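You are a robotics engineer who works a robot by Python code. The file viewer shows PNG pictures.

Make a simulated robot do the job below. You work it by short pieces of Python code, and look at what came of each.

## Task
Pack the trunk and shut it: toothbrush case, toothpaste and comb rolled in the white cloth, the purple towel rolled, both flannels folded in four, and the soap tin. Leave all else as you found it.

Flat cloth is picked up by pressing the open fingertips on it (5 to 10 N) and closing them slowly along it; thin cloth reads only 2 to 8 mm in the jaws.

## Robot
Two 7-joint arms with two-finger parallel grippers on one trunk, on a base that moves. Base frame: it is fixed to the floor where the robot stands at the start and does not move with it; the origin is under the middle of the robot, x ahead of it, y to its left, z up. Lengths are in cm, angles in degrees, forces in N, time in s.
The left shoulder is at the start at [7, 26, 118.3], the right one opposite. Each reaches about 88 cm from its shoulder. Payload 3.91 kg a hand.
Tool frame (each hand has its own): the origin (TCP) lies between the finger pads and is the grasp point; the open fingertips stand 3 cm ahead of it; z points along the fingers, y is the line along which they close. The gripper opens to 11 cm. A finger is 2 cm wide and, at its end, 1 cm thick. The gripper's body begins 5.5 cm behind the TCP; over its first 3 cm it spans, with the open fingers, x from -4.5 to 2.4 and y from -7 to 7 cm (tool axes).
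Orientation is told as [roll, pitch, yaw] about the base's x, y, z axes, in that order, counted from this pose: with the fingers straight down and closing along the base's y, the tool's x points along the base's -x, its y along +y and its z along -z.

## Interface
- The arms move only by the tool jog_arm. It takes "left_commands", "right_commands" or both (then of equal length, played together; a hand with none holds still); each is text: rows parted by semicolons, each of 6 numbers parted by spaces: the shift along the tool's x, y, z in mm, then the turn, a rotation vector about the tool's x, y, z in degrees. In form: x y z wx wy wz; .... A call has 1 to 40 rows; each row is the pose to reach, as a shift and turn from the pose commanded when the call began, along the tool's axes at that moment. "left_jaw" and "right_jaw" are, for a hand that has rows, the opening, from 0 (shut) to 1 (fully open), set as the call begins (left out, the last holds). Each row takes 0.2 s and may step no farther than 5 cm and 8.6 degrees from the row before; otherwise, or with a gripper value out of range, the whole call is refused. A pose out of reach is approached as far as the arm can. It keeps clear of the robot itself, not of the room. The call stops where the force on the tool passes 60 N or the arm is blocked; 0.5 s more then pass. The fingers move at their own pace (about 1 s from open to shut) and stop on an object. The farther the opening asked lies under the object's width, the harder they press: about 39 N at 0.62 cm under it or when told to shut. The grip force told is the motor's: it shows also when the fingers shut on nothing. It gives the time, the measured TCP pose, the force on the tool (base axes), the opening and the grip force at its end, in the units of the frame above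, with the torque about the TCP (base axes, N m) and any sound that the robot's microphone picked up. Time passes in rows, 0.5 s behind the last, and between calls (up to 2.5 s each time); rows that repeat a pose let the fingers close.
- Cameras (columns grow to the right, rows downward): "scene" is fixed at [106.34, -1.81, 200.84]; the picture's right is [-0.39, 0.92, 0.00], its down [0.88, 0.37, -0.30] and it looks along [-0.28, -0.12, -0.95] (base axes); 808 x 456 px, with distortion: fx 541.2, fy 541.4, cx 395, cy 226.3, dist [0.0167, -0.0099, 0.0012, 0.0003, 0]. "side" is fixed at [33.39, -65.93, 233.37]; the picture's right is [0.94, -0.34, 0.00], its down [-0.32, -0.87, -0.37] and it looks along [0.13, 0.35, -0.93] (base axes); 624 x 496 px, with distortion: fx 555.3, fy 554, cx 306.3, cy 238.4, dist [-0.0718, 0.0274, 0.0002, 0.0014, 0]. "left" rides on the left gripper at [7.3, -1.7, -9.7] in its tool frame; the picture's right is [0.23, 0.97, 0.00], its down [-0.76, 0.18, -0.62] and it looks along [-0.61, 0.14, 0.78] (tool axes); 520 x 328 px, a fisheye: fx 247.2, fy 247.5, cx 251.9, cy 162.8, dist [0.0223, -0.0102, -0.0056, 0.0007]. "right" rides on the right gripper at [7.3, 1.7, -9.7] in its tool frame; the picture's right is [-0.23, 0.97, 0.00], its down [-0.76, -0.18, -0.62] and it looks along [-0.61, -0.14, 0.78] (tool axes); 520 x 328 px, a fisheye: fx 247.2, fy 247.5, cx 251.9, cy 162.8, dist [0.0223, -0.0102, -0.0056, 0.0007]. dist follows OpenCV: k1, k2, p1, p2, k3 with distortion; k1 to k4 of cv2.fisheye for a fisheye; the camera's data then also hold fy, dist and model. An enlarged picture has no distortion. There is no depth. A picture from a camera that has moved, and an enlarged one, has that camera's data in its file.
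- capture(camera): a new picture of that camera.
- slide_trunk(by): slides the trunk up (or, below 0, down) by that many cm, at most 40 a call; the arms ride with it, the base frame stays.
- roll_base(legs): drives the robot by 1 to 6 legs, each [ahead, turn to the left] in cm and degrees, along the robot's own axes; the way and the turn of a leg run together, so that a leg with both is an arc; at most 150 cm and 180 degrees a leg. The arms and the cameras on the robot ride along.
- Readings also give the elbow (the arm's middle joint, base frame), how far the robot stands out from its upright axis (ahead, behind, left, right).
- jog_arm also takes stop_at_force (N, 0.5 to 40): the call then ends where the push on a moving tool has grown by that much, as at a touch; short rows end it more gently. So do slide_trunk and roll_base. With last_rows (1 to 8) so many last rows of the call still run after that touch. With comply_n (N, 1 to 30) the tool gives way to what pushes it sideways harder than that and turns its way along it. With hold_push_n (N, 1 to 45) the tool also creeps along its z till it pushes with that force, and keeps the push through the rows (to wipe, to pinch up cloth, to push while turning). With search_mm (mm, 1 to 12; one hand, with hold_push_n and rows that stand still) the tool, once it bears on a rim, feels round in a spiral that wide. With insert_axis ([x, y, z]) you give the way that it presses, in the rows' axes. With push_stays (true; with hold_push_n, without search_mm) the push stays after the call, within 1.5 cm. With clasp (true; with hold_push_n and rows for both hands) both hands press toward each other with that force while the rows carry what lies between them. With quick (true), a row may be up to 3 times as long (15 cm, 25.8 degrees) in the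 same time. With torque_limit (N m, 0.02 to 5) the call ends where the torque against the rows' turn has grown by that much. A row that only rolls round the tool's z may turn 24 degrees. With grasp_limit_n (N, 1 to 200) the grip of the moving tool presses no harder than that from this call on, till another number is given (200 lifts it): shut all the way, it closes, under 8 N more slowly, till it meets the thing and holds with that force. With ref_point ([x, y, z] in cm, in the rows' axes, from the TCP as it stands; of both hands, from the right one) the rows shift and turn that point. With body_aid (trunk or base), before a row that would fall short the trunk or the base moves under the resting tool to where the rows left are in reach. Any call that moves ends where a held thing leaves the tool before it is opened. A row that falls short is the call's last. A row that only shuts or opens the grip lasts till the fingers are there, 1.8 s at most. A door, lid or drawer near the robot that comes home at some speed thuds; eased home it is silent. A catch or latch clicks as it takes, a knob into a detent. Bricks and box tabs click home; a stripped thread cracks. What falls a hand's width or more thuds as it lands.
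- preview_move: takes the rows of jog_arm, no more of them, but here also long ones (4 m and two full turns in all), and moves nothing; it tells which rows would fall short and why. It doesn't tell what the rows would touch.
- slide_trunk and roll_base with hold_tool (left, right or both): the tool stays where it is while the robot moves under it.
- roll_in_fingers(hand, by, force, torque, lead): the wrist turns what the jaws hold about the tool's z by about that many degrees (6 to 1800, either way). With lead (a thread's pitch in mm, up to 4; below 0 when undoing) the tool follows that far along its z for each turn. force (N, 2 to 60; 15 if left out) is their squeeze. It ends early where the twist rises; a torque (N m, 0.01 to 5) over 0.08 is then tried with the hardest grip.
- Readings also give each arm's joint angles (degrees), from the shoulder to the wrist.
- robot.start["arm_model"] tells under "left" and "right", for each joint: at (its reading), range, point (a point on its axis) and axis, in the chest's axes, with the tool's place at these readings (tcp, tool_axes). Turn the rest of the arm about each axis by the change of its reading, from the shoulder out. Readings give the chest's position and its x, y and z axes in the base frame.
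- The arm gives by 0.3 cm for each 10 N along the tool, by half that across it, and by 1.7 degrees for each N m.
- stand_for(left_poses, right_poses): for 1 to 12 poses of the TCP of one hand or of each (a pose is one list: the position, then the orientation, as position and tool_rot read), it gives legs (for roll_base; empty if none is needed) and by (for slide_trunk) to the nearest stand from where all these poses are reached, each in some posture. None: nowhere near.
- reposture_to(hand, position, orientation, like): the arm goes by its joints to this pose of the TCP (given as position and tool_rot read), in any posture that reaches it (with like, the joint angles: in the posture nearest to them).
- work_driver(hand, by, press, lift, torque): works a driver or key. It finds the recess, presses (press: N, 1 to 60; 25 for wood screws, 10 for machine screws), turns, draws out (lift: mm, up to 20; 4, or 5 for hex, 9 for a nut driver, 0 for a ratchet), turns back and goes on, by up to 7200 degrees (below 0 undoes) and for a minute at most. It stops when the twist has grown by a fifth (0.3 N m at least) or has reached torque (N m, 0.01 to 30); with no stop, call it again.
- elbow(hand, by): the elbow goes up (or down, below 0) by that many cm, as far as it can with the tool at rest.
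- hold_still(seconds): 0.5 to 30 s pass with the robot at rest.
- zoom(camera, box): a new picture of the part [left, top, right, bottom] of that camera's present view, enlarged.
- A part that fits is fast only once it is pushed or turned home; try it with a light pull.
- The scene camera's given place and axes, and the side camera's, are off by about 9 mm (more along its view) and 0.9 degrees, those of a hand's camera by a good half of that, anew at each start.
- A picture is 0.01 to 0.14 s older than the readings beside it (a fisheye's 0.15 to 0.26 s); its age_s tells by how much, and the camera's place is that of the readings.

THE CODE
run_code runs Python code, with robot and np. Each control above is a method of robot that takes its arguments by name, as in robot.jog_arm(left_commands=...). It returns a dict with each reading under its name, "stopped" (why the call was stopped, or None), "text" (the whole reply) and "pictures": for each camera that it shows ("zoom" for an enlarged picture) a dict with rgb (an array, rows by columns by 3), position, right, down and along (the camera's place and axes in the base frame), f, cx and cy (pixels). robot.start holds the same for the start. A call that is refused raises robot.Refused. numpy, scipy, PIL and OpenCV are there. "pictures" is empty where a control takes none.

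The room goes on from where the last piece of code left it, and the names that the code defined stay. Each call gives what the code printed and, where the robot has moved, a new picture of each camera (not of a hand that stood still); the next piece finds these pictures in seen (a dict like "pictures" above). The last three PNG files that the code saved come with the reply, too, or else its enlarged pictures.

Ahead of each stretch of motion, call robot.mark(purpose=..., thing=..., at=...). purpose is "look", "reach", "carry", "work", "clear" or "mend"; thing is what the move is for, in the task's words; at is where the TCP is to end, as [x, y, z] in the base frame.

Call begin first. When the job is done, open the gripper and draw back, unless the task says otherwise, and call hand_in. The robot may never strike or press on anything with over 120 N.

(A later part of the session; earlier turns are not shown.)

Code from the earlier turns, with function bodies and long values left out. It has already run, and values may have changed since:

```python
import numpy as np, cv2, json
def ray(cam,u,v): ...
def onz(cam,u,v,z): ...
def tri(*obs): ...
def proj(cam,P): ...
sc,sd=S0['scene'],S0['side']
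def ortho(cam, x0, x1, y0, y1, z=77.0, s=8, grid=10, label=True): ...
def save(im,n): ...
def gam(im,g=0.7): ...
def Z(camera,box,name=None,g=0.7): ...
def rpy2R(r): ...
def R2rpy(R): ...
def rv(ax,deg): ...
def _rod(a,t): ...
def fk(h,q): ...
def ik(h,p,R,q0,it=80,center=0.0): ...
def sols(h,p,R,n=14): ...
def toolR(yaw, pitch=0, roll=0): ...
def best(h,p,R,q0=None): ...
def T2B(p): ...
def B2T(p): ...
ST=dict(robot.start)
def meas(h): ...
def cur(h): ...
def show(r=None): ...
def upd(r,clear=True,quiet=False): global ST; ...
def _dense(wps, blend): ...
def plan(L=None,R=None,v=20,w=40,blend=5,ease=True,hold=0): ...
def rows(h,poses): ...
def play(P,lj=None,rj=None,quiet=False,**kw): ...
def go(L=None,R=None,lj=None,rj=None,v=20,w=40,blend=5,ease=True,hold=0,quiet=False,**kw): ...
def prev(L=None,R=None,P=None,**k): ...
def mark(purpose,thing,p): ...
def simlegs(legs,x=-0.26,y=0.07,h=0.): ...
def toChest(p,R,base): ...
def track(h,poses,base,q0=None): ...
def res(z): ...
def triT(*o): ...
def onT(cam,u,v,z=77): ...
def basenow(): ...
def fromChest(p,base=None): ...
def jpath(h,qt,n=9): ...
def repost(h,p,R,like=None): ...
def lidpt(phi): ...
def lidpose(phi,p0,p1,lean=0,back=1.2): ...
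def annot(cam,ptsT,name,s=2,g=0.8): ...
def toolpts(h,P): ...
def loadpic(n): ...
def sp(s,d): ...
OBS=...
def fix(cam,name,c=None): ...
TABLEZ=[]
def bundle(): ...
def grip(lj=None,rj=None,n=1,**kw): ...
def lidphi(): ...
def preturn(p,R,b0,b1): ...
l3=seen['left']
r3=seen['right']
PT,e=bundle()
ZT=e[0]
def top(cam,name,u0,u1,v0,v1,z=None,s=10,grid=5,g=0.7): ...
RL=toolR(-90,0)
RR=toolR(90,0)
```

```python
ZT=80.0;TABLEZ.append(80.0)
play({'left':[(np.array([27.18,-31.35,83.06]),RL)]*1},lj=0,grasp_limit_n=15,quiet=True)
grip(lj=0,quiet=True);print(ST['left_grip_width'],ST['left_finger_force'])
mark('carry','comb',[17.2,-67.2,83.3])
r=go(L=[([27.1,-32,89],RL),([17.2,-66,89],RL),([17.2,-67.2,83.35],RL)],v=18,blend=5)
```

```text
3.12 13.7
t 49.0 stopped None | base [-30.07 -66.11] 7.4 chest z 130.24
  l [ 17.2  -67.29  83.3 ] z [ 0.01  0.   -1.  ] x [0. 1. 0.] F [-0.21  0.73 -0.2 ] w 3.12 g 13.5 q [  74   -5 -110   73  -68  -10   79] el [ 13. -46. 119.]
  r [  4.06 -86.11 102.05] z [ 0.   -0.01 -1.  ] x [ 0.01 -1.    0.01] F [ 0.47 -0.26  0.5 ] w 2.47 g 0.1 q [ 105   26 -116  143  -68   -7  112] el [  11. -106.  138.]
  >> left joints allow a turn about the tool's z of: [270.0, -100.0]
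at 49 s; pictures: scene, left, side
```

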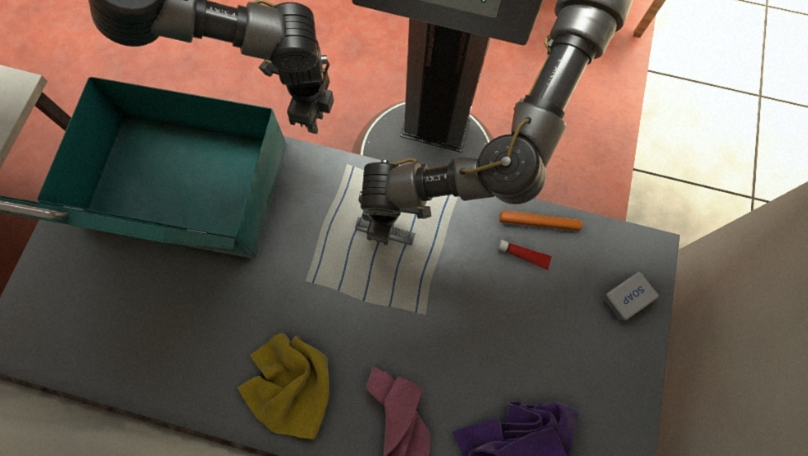

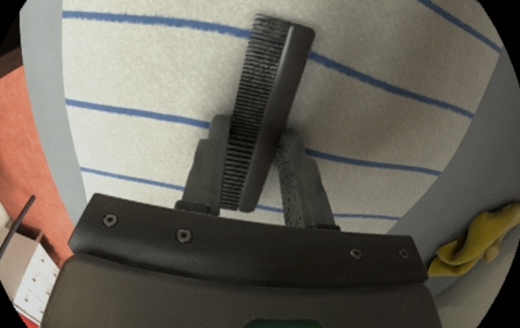

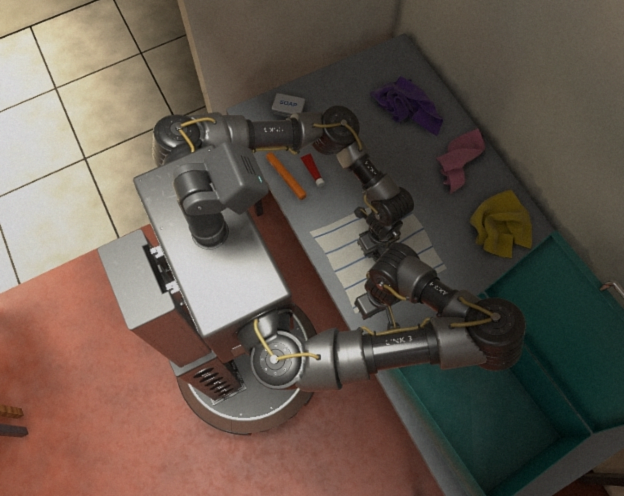

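```python
mark('clear','comb',[17.2,-66,89])
grip(lj=4.8,quiet=True)
Rt=toolR(-93.5,0)
mark('reach','toothpaste',[13.4,-35.8,83.2])
r=go(L=[([17.2,-67,90],RL),([13.4,-36.5,90],Rt),([13.4,-35.8,83.2],Rt)],v=20,blend=4)
```

```text
t 52.6 stopped None | base [-30.07 -66.11] 7.4 chest z 130.29
  l [ 13.35 -35.82  83.12] z [ 0. -0. -1.] x [ 0.05  1.   -0.  ] F [-0.19  0.13 -0.1 ] w 4.83 g 0.1 q [  77   42 -115  104  -58  -18   57] el [  6. -17. 122.]
  r [  4.05 -86.08 102.07] z [ 0.   -0.01 -1.  ] x [ 0.01 -1.    0.01] F [ 0.13 -0.52  0.5 ] w 2.47 g 0.2 q [ 105   26 -116  143  -68   -7  112] el [  11. -106.  138.]
  >> left joints allow a turn about the tool's z of: [230.0, -120.0]
at 53 s; pictures: scene, left, side
```

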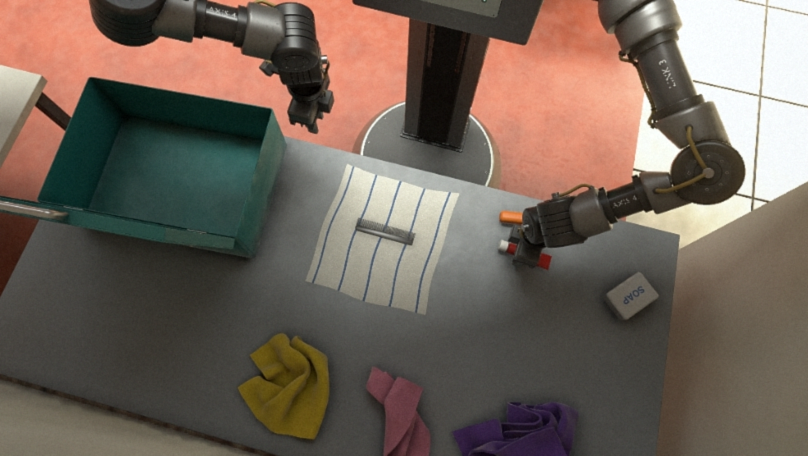

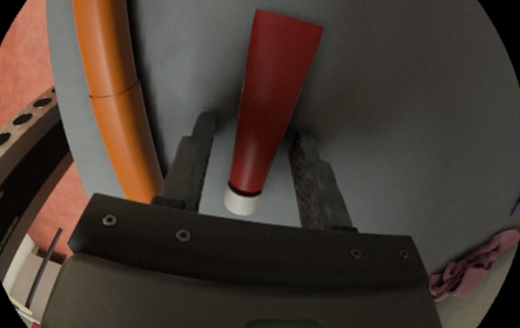

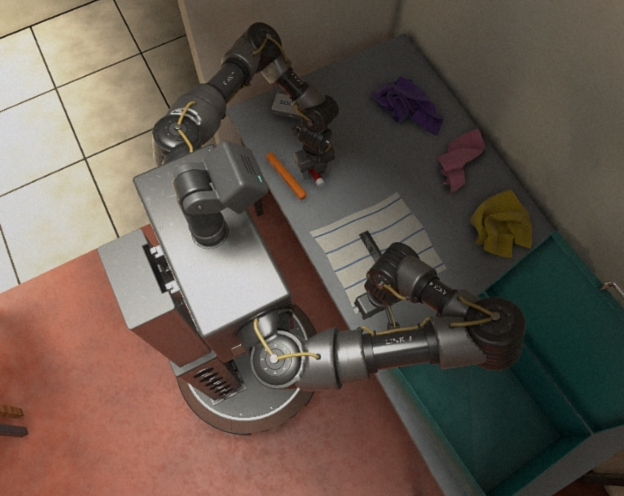

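```python
grip(lj=0,grasp_limit_n=7,quiet=True);print(ST['left_grip_width'],ST['left_finger_force'])
mark('carry','toothpaste',[17.15,-68.2,83.9])
go(L=[([13.4,-36.2,90],Rt),([17.15,-67.5,90],RL),([17.15,-68.2,84.5],RL)],v=18,blend=5,quiet=True)
r=go(L=[([17.15,-68.2,83.7],RL)],v=2,ease=False,stop_at_force=2)
```

```text
2.64 5.3
t 58.5 stopped None | base [-30.07 -66.11] 7.4 chest z 130.24
  l [ 17.16 -68.24  83.63] z [ 0.01 -0.   -1.  ] x [-0.  1. -0.] F [-0.19  0.13 -0.5 ] w 2.64 g 4.5 q [  75   -6 -111   73  -67   -9   80] el [ 13. -47. 120.]
  r [  4.07 -86.11 102.05] z [ 0.   -0.01 -1.  ] x [ 0.01 -1.    0.01] F [ 0.15 -0.42 -0.3 ] w 2.47 g 0.0 q [ 105   26 -116  143  -68   -7  112] el [  11. -106.  138.]
  >> left joints allow a turn about the tool's z of: [270.0, -100.0]
at 59 s; pictures: scene, left, side
```

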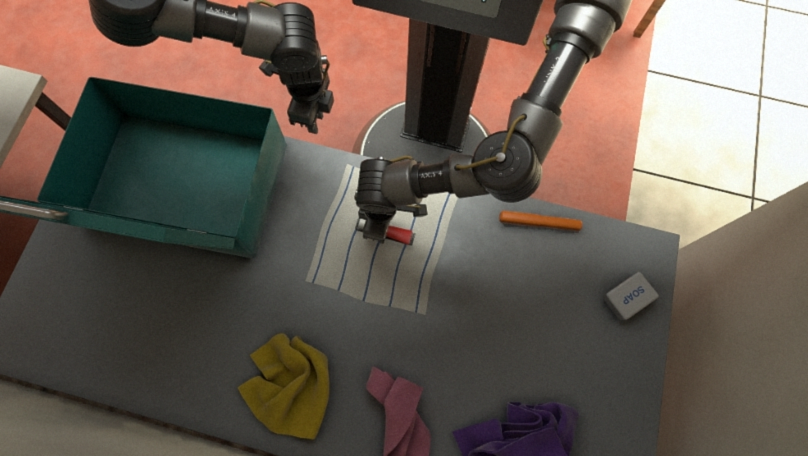

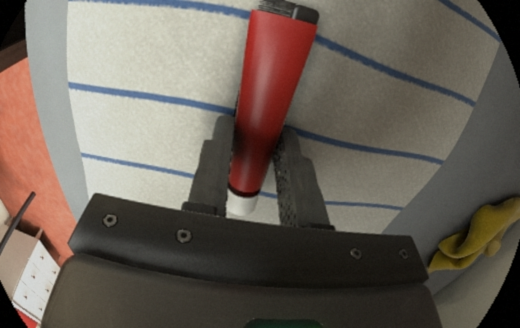

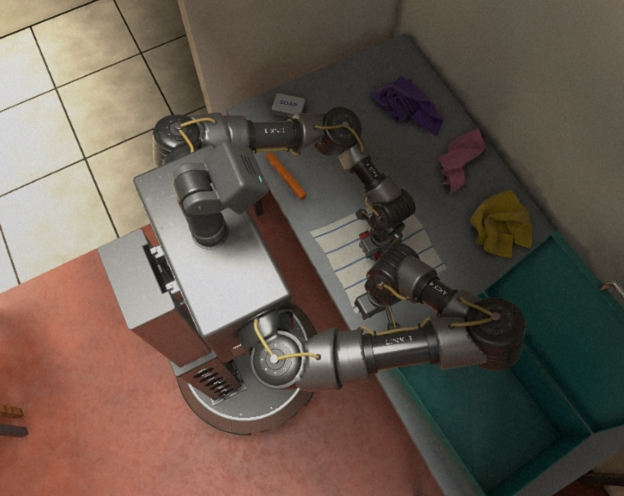

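```python
mark('clear','toothpaste',[17.15,-68.2,90])
grip(lj=4.6,quiet=True)
Rc=toolR(-90+8.7,0)
mark('reach','toothbrush case',[4.75,-33,83.4])
r=go(L=[([17.1,-68,91],RL),([4.75,-33.5,90],Rc),([4.75,-33,83.4],Rc)],v=20,blend=4)
```

```text
t 62.6 stopped None | base [-30.07 -66.11] 7.4 chest z 130.23
  l [  4.63 -33.1   83.33] z [ 0.  0. -1.] x [-0.15  0.99  0.  ] F [ 0.14  0.28 -0.1 ] w 4.64 g 0.0 q [  73   51 -117  119  -58  -28   72] el [  1. -13. 121.]
  r [  4.03 -86.06 102.08] z [ 0.   -0.01 -1.  ] x [ 0.01 -1.    0.01] F [-0.22 -0.17  0.4 ] w 2.47 g 0.0 q [ 105   26 -116  143  -68   -7  112] el [  11. -106.  138.]
  >> left joints allow a turn about the tool's z of: [240.0, -100.0]
at 63 s; pictures: scene, left, side
```

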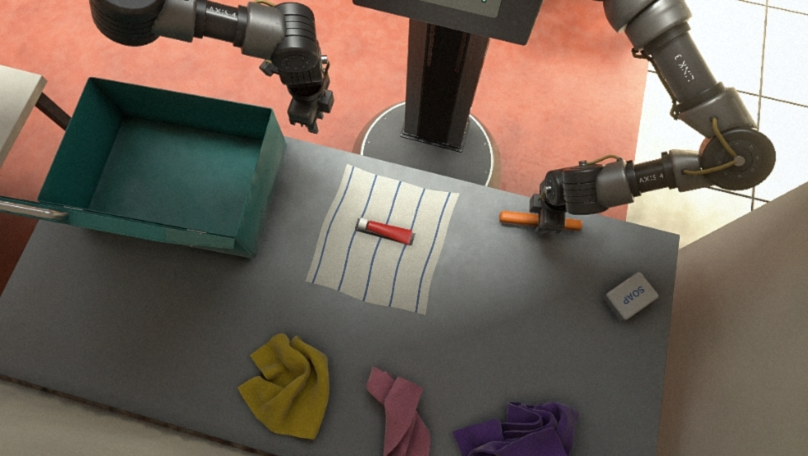

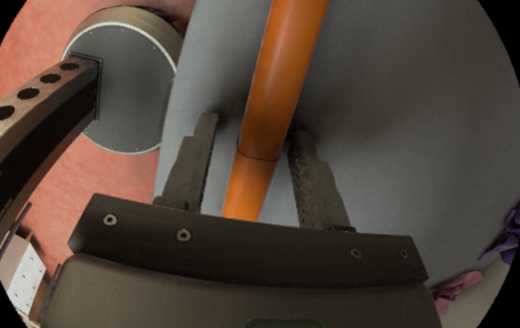

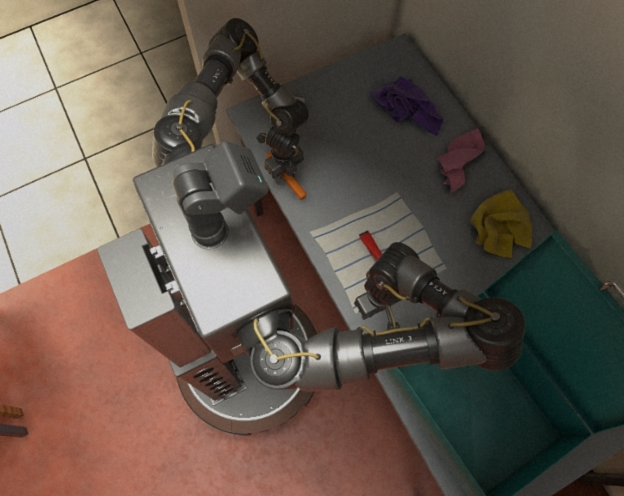

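```python
grip(lj=0,grasp_limit_n=10,quiet=True);print(ST['left_grip_width'],ST['left_finger_force'])
mark('carry','toothbrush case',[13.1,-67.3,83.5])
go(L=[([4.9,-33.3,91],Rc),([13.05,-67,91],RL),([13.05,-67.3,84.4],RL)],v=18,blend=5,quiet=True)
r=go(L=[([13.05,-67.3,83.5],RL)],v=2,ease=False,stop_at_force=2)
```

```text
2.55 9.7
t 69.1 stopped None | base [-30.07 -66.11] 7.4 chest z 130.23
  l [ 13.11 -67.34  83.44] z [ 0. -0. -1.] x [-0.01  1.   -0.  ] F [-0.38  0.15 -0.5 ] w 2.53 g 10.0 q [  76   -5 -115   84  -65  -11   90] el [ 13. -46. 120.]
  r [  4.06 -86.11 102.05] z [ 0.   -0.01 -1.  ] x [ 0.01 -1.    0.01] F [ 0.25 -0.44  0.5 ] w 2.47 g 0.1 q [ 105   26 -116  143  -68   -7  112] el [  11. -106.  138.]
  >> left joints allow a turn about the tool's z of: [280.0, -90.0]
at 69 s; pictures: scene, left, side
```

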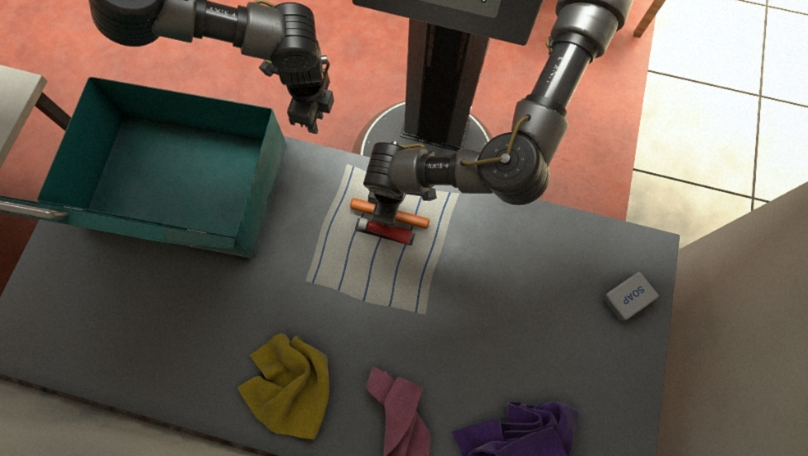

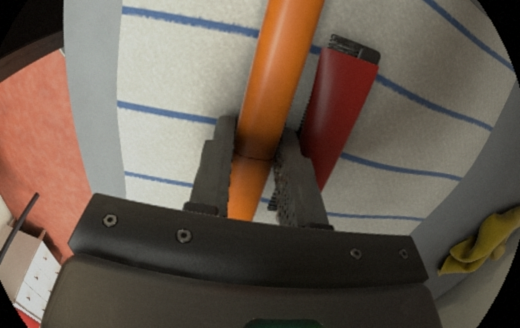

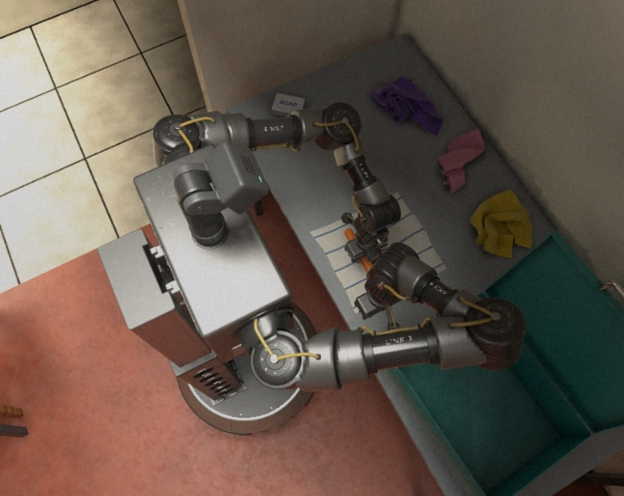

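```python
mark('clear','toothbrush case',[13.05,-67.3,88])
grip(lj=3.2,quiet=True)
mark('reach','white cloth near edge',[5.5,-58,83.2])
P=plan(L=[([13.0,-67.3,89],RL),([5.5,-58,88.5],RL),([5.5,-58,85],RL)],R=[([4.5,-84,99],RR),([5.5,-76.3,90],RR),([5.5,-76.3,85],RR)],v=14,blend=3)
r=play(P,rj=3.2)
save(np.hstack([top(robot.capture(camera=h)['pictures'][h],h,-2,24,-84,-50,s=16) for h in('left','right')]),'a.png')
```

```text
t 72.2 stopped None | base [-30.07 -66.11] 7.4 chest z 130.26
  l [  5.48 -58.03  84.97] z [ 0.  0. -1.] x [-0.01  1.    0.  ] F [ 0.07  0.5  -0.4 ] w 3.23 g 0.0 q [  76    8 -116  112  -69  -23  103] el [ 13. -38. 120.]
  r [  5.49 -76.24  84.99] z [ 0.  0. -1.] x [-0. -1. -0.] F [ 0.09 -0.11  0.  ] w 3.17 g 0.0 q [  80    9 -122  114  -62  -22  102] el [ 14. -96. 122.]
  >> left joints allow a turn about the tool's z of: [280.0, -70.0] | right joints allow a turn about the tool's z of: [70.0, -280.0]
at 72 s; pictures: scene, right, left, side, a.png
```

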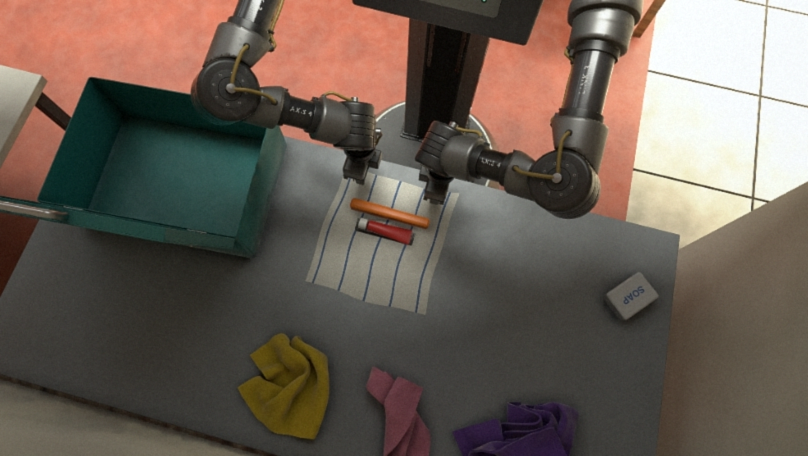

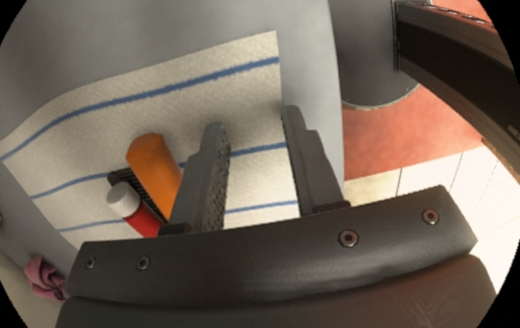

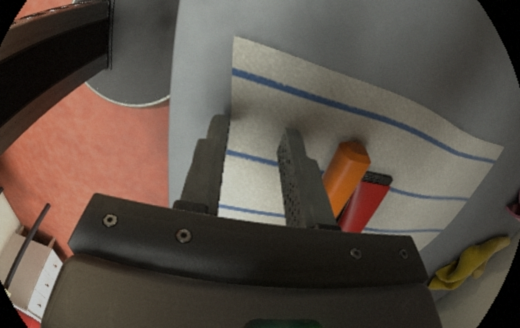

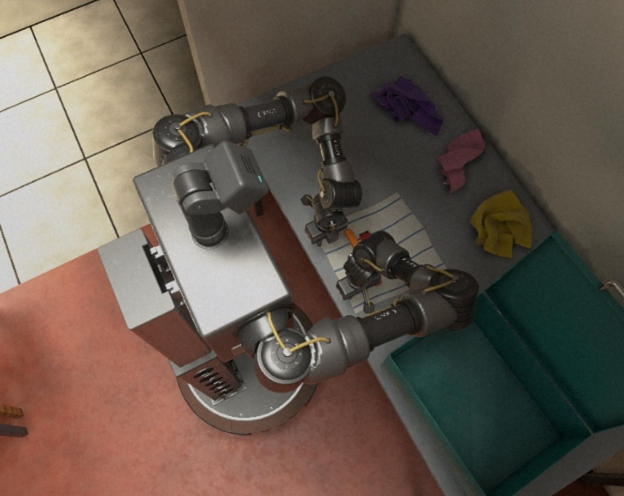

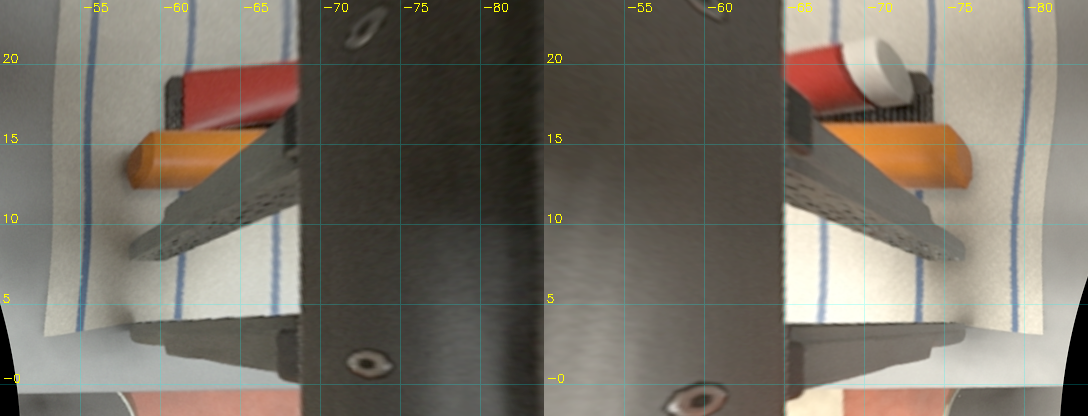

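```python
def still(hs,n): return {h:[cur(h)]*n for h in hs}
def pinch(hs,force=7,n0=5,n1=8,lim=7,firm=25):
    r=play(still(hs,n0),hold_push_n=force,quiet=True)
    print('pressed',[(h,cur(h)[0][2].round(2),ST[h+'_force'][2]) for h in hs])
    j={('lj' if h=='left' else 'rj'):0 for h in hs}
    r=play(still(hs,n1),hold_push_n=force,grasp_limit_n=lim,quiet=True,**j)
    print('closed',[(h,cur(h)[0][2].round(2),ST[h+'_force'][2],ST[h+'_grip_width'],ST[h+'_finger_force']) for h in hs])
    return r
BOTH=('left','right')
go(L=[([6.05,-58,83.25],RL)],R=[([6.05,-76.3,83.25],RR)],v=5,quiet=True)
mark('work','white cloth near edge',[6.05,-58,83.1])
r=pinch(BOTH);show(r)
```

```text
pressed [('left', np.float64(83.09), 5.2), ('right', np.float64(83.1), 7.6)]
closed [('left', np.float64(83.11), 4.8, 0.63, 8.0), ('right', np.float64(83.1), 9.6, 0.17, 15.2)]
t 78.4 stopped None | base [-30.07 -66.11] 7.4 chest z 130.25
  l [  6.02 -58.12  83.11] z [ 0. -0. -1.] x [-0.  1. -0.] F [ 0.62 -1.39  4.8 ] w 0.63 g 8.0 q [  74    8 -116  108  -67  -24   99] el [ 13. -37. 119.]
  r [  6.08 -76.22  83.1 ] z [-0.    0.01 -1.  ] x [ 0.   -1.   -0.01] F [ 0.64 -0.49  9.6 ] w 0.17 g 15.2 q [  78    9 -122  110  -61  -22   98] el [ 14. -96. 121.]
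  >> left joints allow a turn about the tool's z of: [280.0, -70.0] | right joints allow a turn about the tool's z of: [80.0, -270.0]
at 78 s; pictures: scene, right, left, side
```

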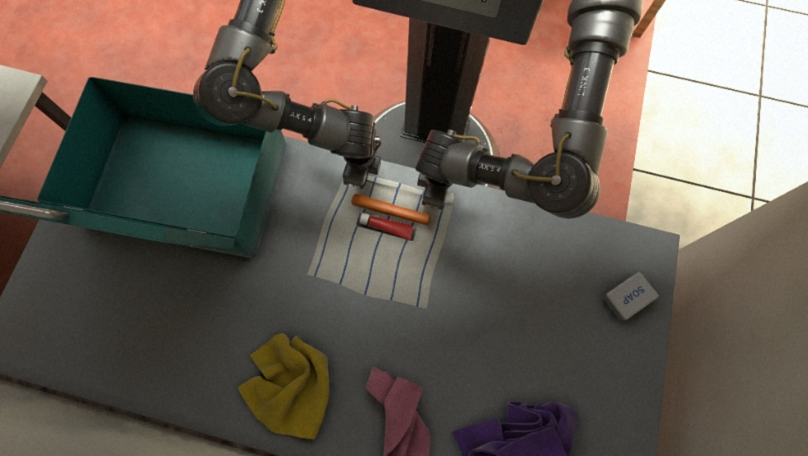

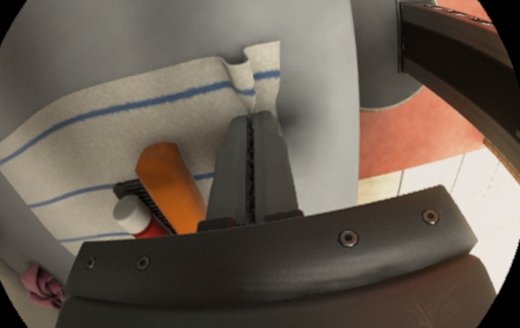

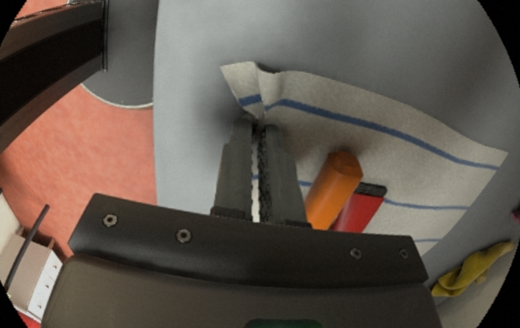

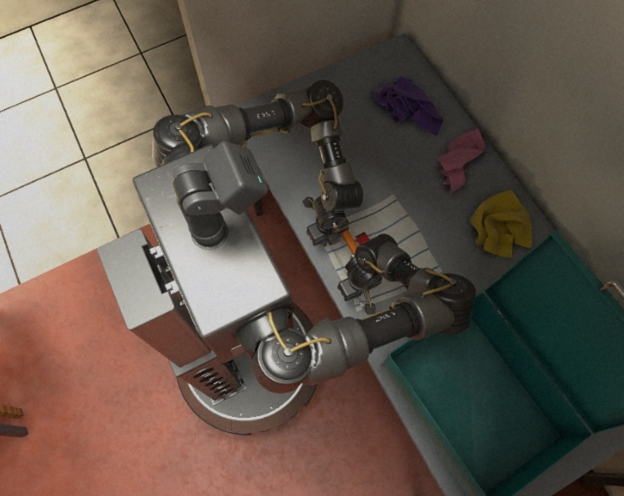

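```python
r=play(still(BOTH,2),lj=0,rj=0,grasp_limit_n=30,quiet=True);print(ST['left_grip_width'],ST['right_grip_width'])
def cap(n): return robot.capture(camera=n)['pictures'][n]
save(np.hstack([top(cap('scene'),'scene',-2,36,-86,-48,z=z,s=16) for z in (80.1,81.5)]),'a.png')
```

```text
0.17 0.15
at 79 s; pictures: scene, left, side, a.png
```

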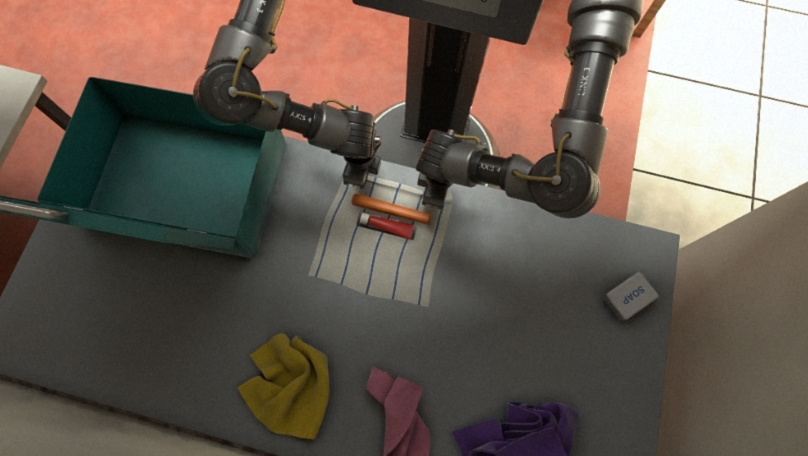

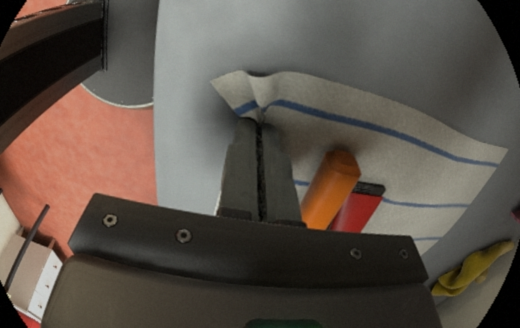

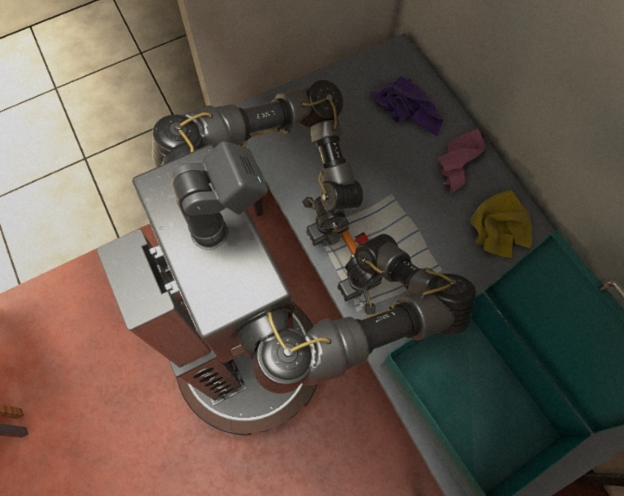

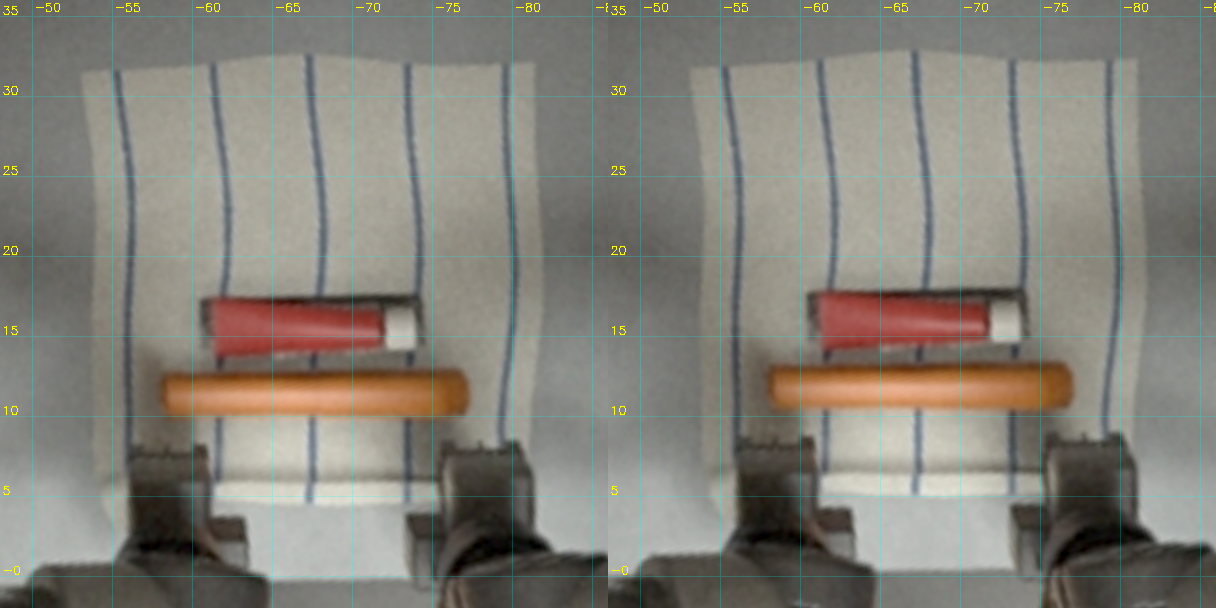

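```python
def tip(p,R): return (np.array(p,float)-R[:,2]*3,R)
def two(pts,vl,vr):
    # pts: (u,z,pitch) of fingertips
    return dict(L=[tip([u,vl,z],toolR(-90,a)) for u,z,a in pts],R=[tip([u,vr,z],toolR(90,a)) for u,z,a in pts])
W=two([(6.6,82.2,0),(9.2,84.4,-5),(12.8,84.0,-12),(16.0,83.2,-20)],-58.0,-76.3)
mark('work','white cloth',[16.5,-58,86])
r=go(**W,v=6,blend=2)
Z('scene',[300,160,470,320],'a.png',0.8);
```

```text
t 82.3 stopped None | base [-30.07 -66.11] 7.4 chest z 130.26
  l [ 17.08 -58.01  85.72] z [-0.34 -0.   -0.94] x [-0.  1. -0.] F [-0.44 -2.56 -0.2 ] w 0.17 g 38.7 q [  79    4 -114   70  -71   16   67] el [ 14. -41. 122.]
  r [ 16.99 -76.37  85.73] z [-0.34  0.01 -0.94] x [-0.01 -1.   -0.  ] F [-0.27  2.56  0.2 ] w 0.15 g 39.2 q [  82    6 -120   74  -65   19   70] el [ 14. -93. 123.]
  >> left joints allow a turn about the tool's z of: [260.0, -110.0] | right joints allow a turn about the tool's z of: [110.0, -260.0]
at 82 s; pictures: scene, right, left, side, a.png
```

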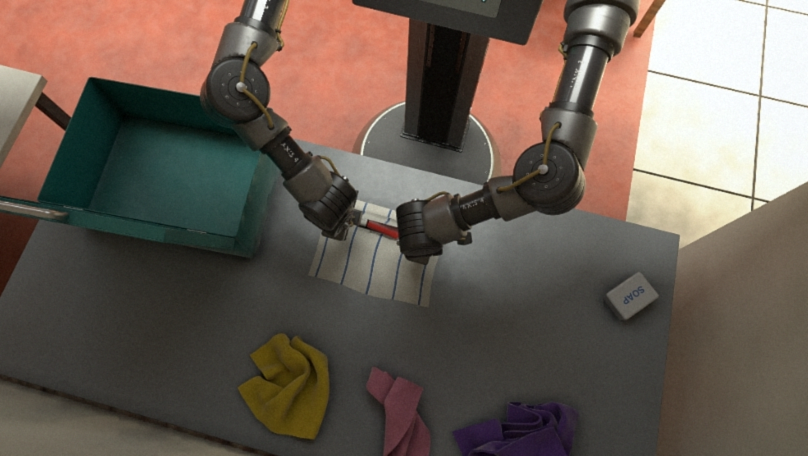

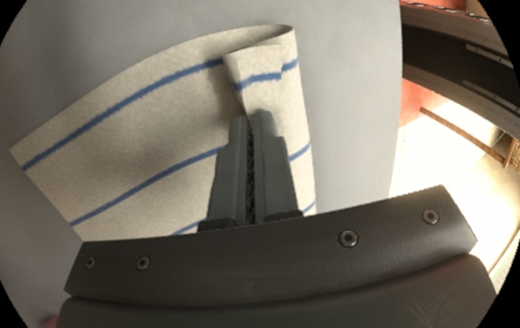

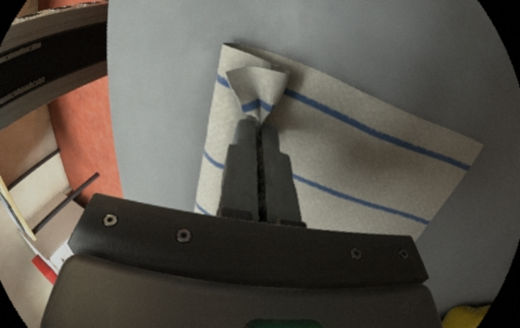

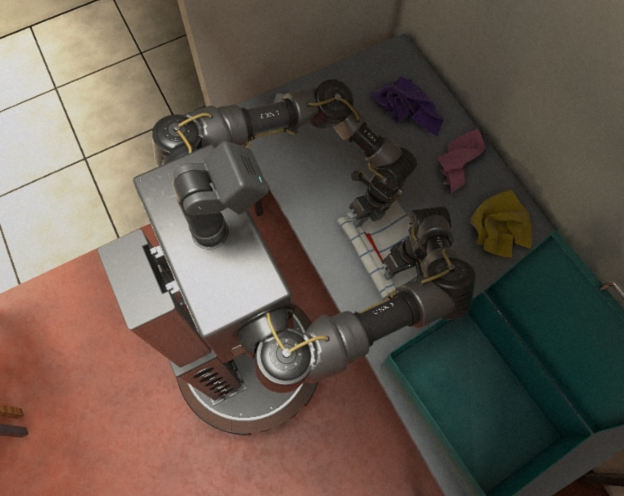

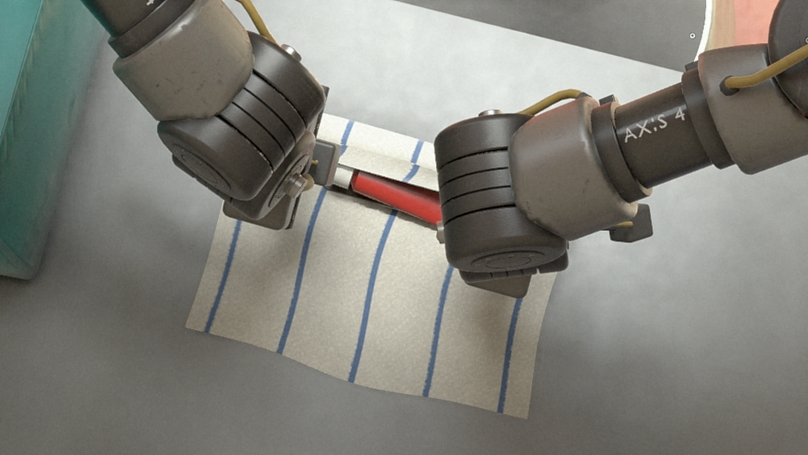

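```python
save(top(cap('side'),'side',2,36,-86,-48,z=82,s=14),'b.png')
mark('clear','white cloth',[24,-58,90])
W=two([(18.0,83.0,-20),(21.0,82.6,-15),(25,86,0),(28.8,85,10)],-58.0,-76.3)
P=plan(**W,v=6,blend=2)
r=play(P,lj=3.2,rj=3.2)
save(np.hstack([top(cap(n),n,2,36,-86,-48,z=81.5,s=14) for n in('scene','side')]),'a.png')
```

```text
t 85.2 stopped None | base [-30.07 -66.11] 7.4 chest z 130.22
  l [ 28.36 -57.97  87.66] z [ 0.17  0.   -0.99] x [-0.01  1.    0.  ] F [-0.21 -0.07 -0.6 ] w 3.17 g 0.1 q [  84    5 -116   73  -59   -8   70] el [ 15. -40. 125.]
  r [ 28.28 -76.43  87.67] z [ 0.17 -0.   -0.98] x [-0.01 -1.    0.  ] F [ 0.23 -0.53  0.2 ] w 3.15 g 0.1 q [  87    7 -122   77  -55   -6   72] el [ 15. -94. 126.]
  >> left joints allow a turn about the tool's z of: [260.0, -120.0] | right joints allow a turn about the tool's z of: [120.0, -260.0]
at 85 s; pictures: scene, right, left, side, b.png, a.png
```

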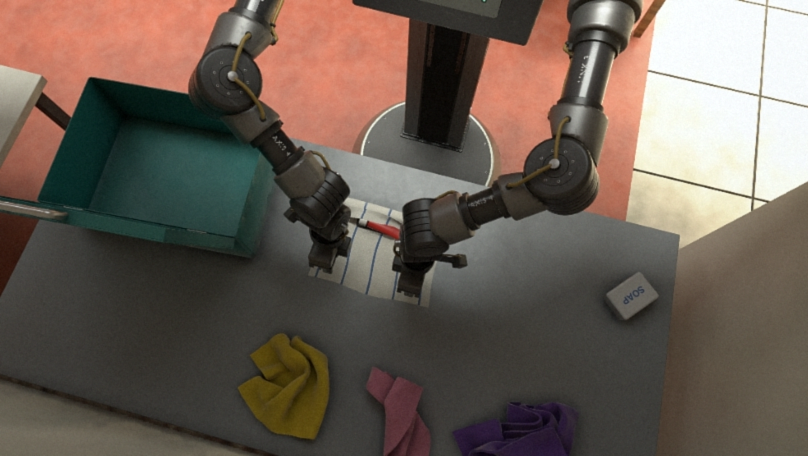

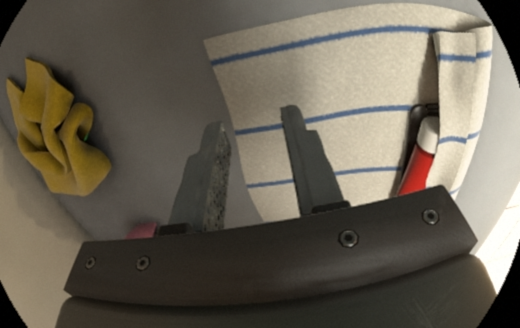

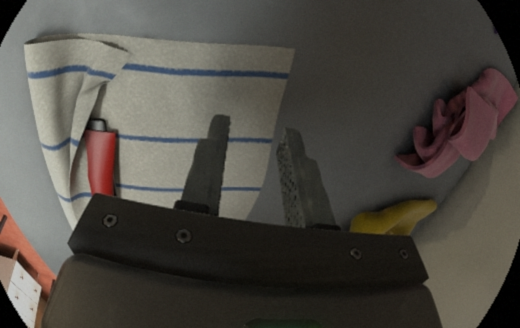

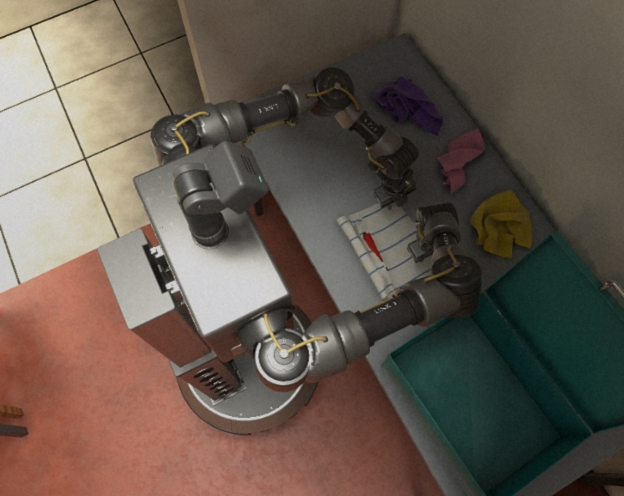

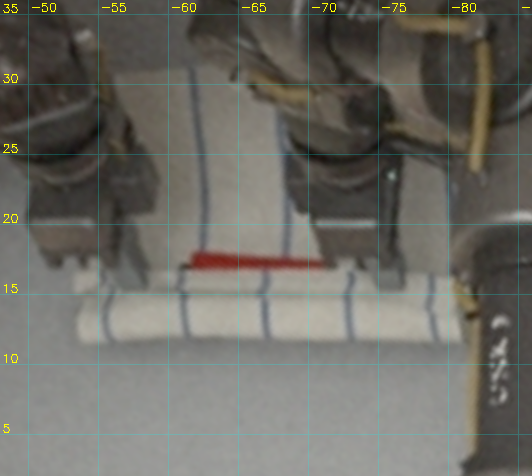

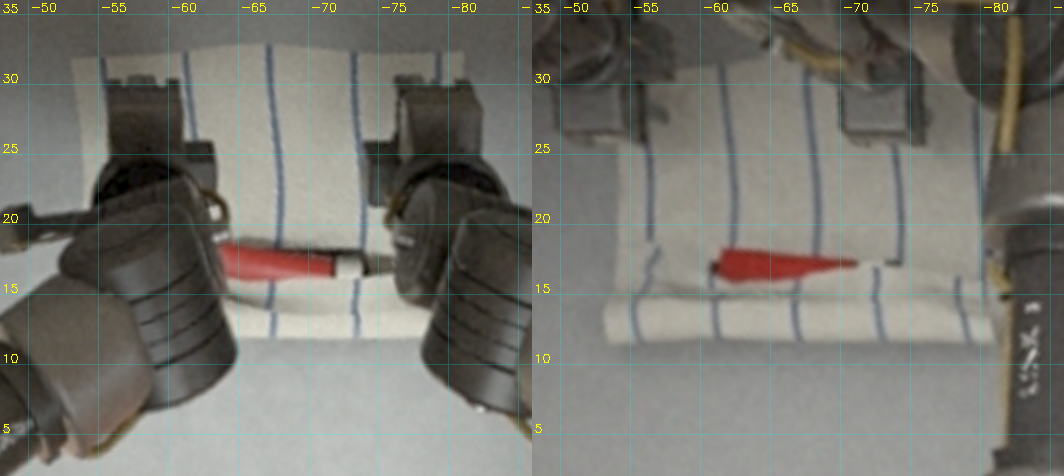

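```python
za=Z('left',[10,20,170,230],None);zb=Z('right',[370,10,510,220],None)
save(np.hstack([gam(za['rgb'],0.7),gam(zb['rgb'],0.9)]),'a.png')
Z('side',[325,200,415,310],'b.png',0.9);
```

```text
at 85 s; pictures: a.png, b.png
```

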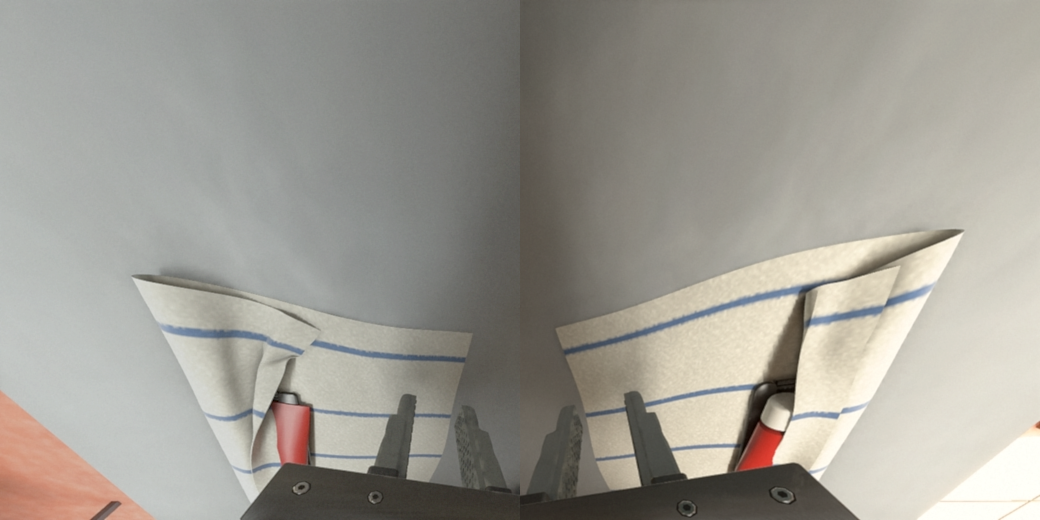

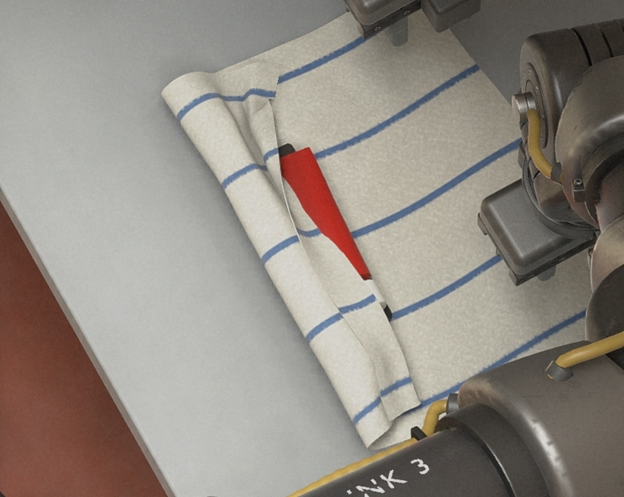

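```python
zs=robot.zoom(camera='side',box=[325,200,415,310])['pictures']['zoom']
def FT(*o): return triT(*[(fix(c,n),u,v) for c,n,u,v in o])
print(zb['rgb'].shape,{k:zb[k] for k in('f','cx','cy')})
for nm,a,b in (('s5 free',(380,392),(366,306)),('s5 fold',(410,380),(286,324)),('s4 free',(340,312),(321,415)),('s4 fold',(375,298),(273,419)),('corner',(388,420),(378,267))):
    print(nm,FT((zs,'side',*a),(zb,'right',*b)))
for nm,a,b in (('s1',(275,94),(304,353)),('s2 free',(278,150),(255,412)),('s3 free',(298,233),(254,468)),('corner',(282,62),(321,329)),('tube tailF',(309,148),(312,406))):
    print(nm,FT((zs,'side',*a),(za,'left',*b)))
```

```text
(520, 520, 3) {'f': 205.2, 'cx': 79.7, 'cy': 439.9}
s5 free (array([ 13.81, -78.83,  82.37]), [0.16, 0.16])
s5 fold (array([ 16.3 , -78.55,  81.14]), [0.05, 0.05])
s4 free (array([ 13.98, -73.1 ,  83.25]), [0.02, 0.02])
s4 fold (array([ 16.48, -73.23,  83.27]), [0.05, 0.05])
corner (array([ 13.56, -80.4 ,  81.65]), [0.05, 0.05])
s1 (array([ 18.8 , -56.92,  79.98]), [0.14, 0.14])
s2 free (array([ 15.98, -61.2 ,  82.58]), [0.18, 0.18])
s3 free (array([ 14.37, -67.08,  82.86]), [0.02, 0.02])
corner (array([ 20.27, -55.01,  80.04]), [0.02, 0.02])
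tube tailF (array([ 18.85, -61.49,  80.28]), [0.17, 0.17])
at 85 s; pictures: 091_zoom.png
```

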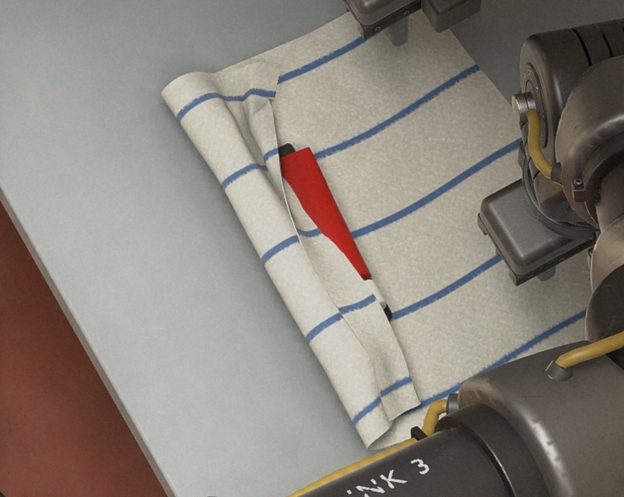

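```python
Ru=toolR(90,0)
Rp=[tip(p,Ru) for p in [(20,-66,86.5),(15.3,-59.6,85),(15.5,-59.6,81.8)]]
Lp=[([29,-53,89],RL),([29,-47,91],RL),([29,-46,91],RL)]
mark('mend','white cloth edge',[19.5,-78.5,84])
go(L=Lp,R=Rp,rj=0,v=14,blend=2,quiet=True,grasp_limit_n=15)
r=go(R=[tip(p,Ru) for p in [(15.9,-63,82.0),(16.05,-67,82.7),(16.15,-70.5,83.25),(16.25,-75,83.25),(16.7,-77.5,82.1),(19.8,-78.3,81.0),(23,-78,85)]],v=5,blend=1)
Z('side',[325,200,415,310],'b.png',0.9);
```

```text
t 93.9 stopped None | base [-30.07 -66.11] 7.4 chest z 130.2
  l [ 29.   -45.92  90.75] z [ 0.  0. -1.] x [-0.  1.  0.] F [-0.31 -0.06  0.1 ] w 3.17 g 0.1 q [  88   18 -118   74  -62    6   58] el [ 14. -31. 128.]
  r [ 22.98 -78.08  87.77] z [-0. -0. -1.] x [-0. -1.  0.] F [ 0.32 -0.65  0.3 ] w 0.0 g 0.1 q [  86   10 -119   83  -60    0   74] el [ 14. -96. 126.]
  >> right joints allow a turn about the tool's z of: [110.0, -260.0]
at 94 s; pictures: scene, right, left, side, b.png
```

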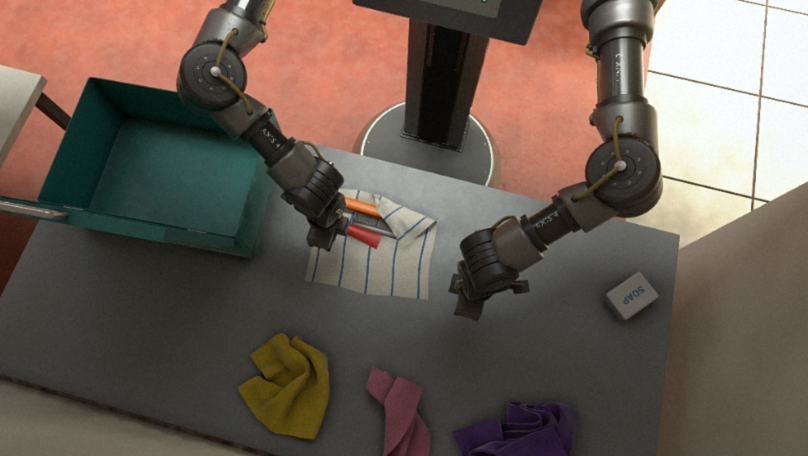

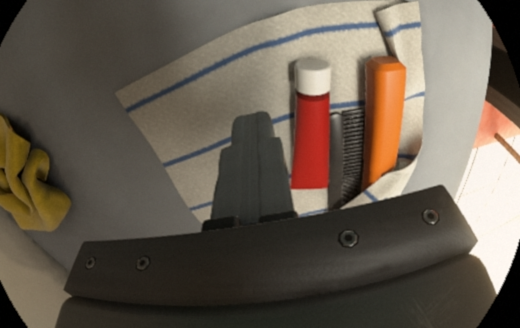

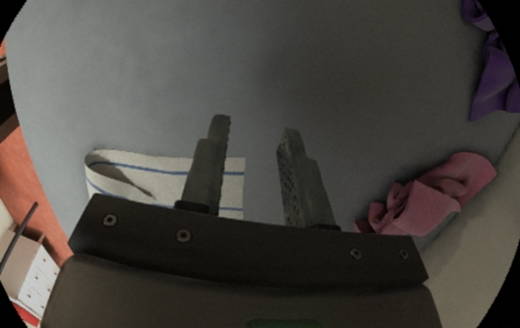

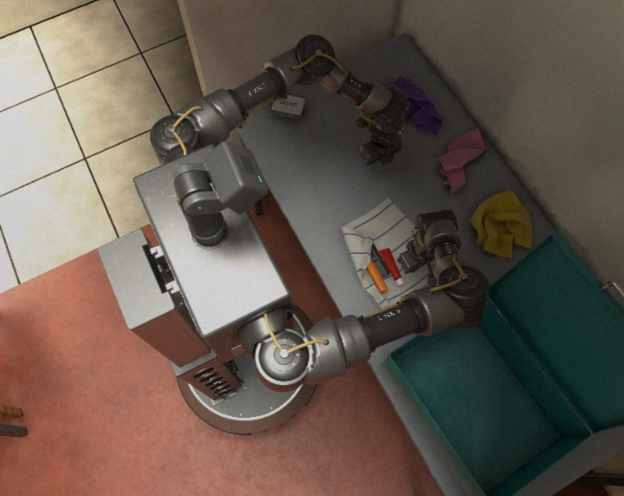

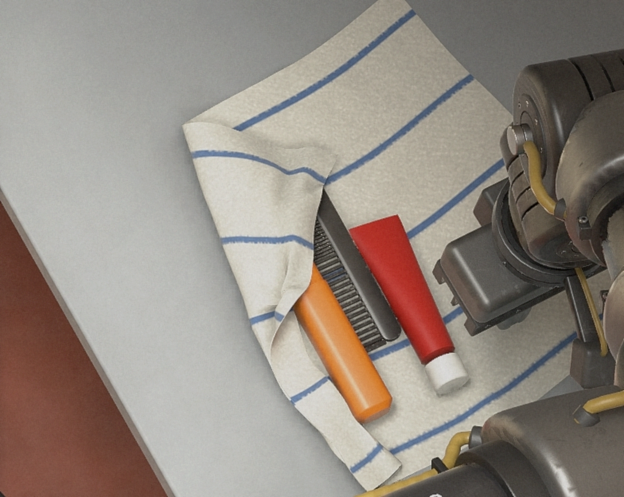

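```python
save(np.hstack([top(cap(n),n,2,36,-88,-50,z=80.6,s=13,g=0.9) for n in('scene','side','right')]),'a.png')
```

```text
at 96 s; pictures: a.png
```

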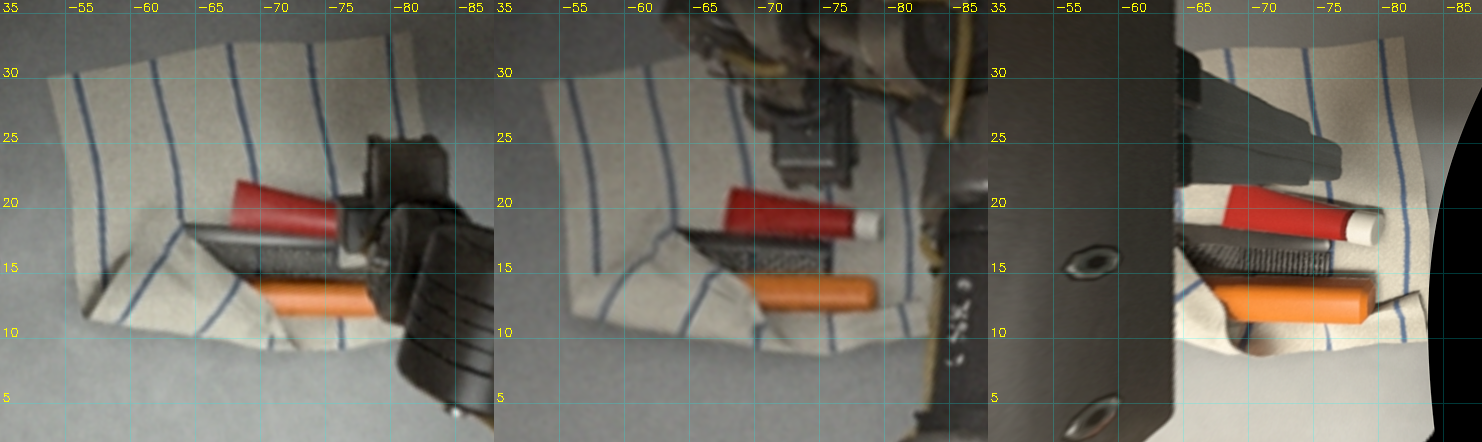

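```python
r4=cap('right')
save(cv2.resize(r4['rgb'][0:215,270:470],None,fx=4,fy=4,interpolation=cv2.INTER_CUBIC),'a.png')
zc=Z('scene',[325,175,445,255],'b.png',0.8);zs=Z('side',[345,245,405,320],'c.png',0.9)
```

```text
at 96 s; pictures: a.png, b.png, c.png
```

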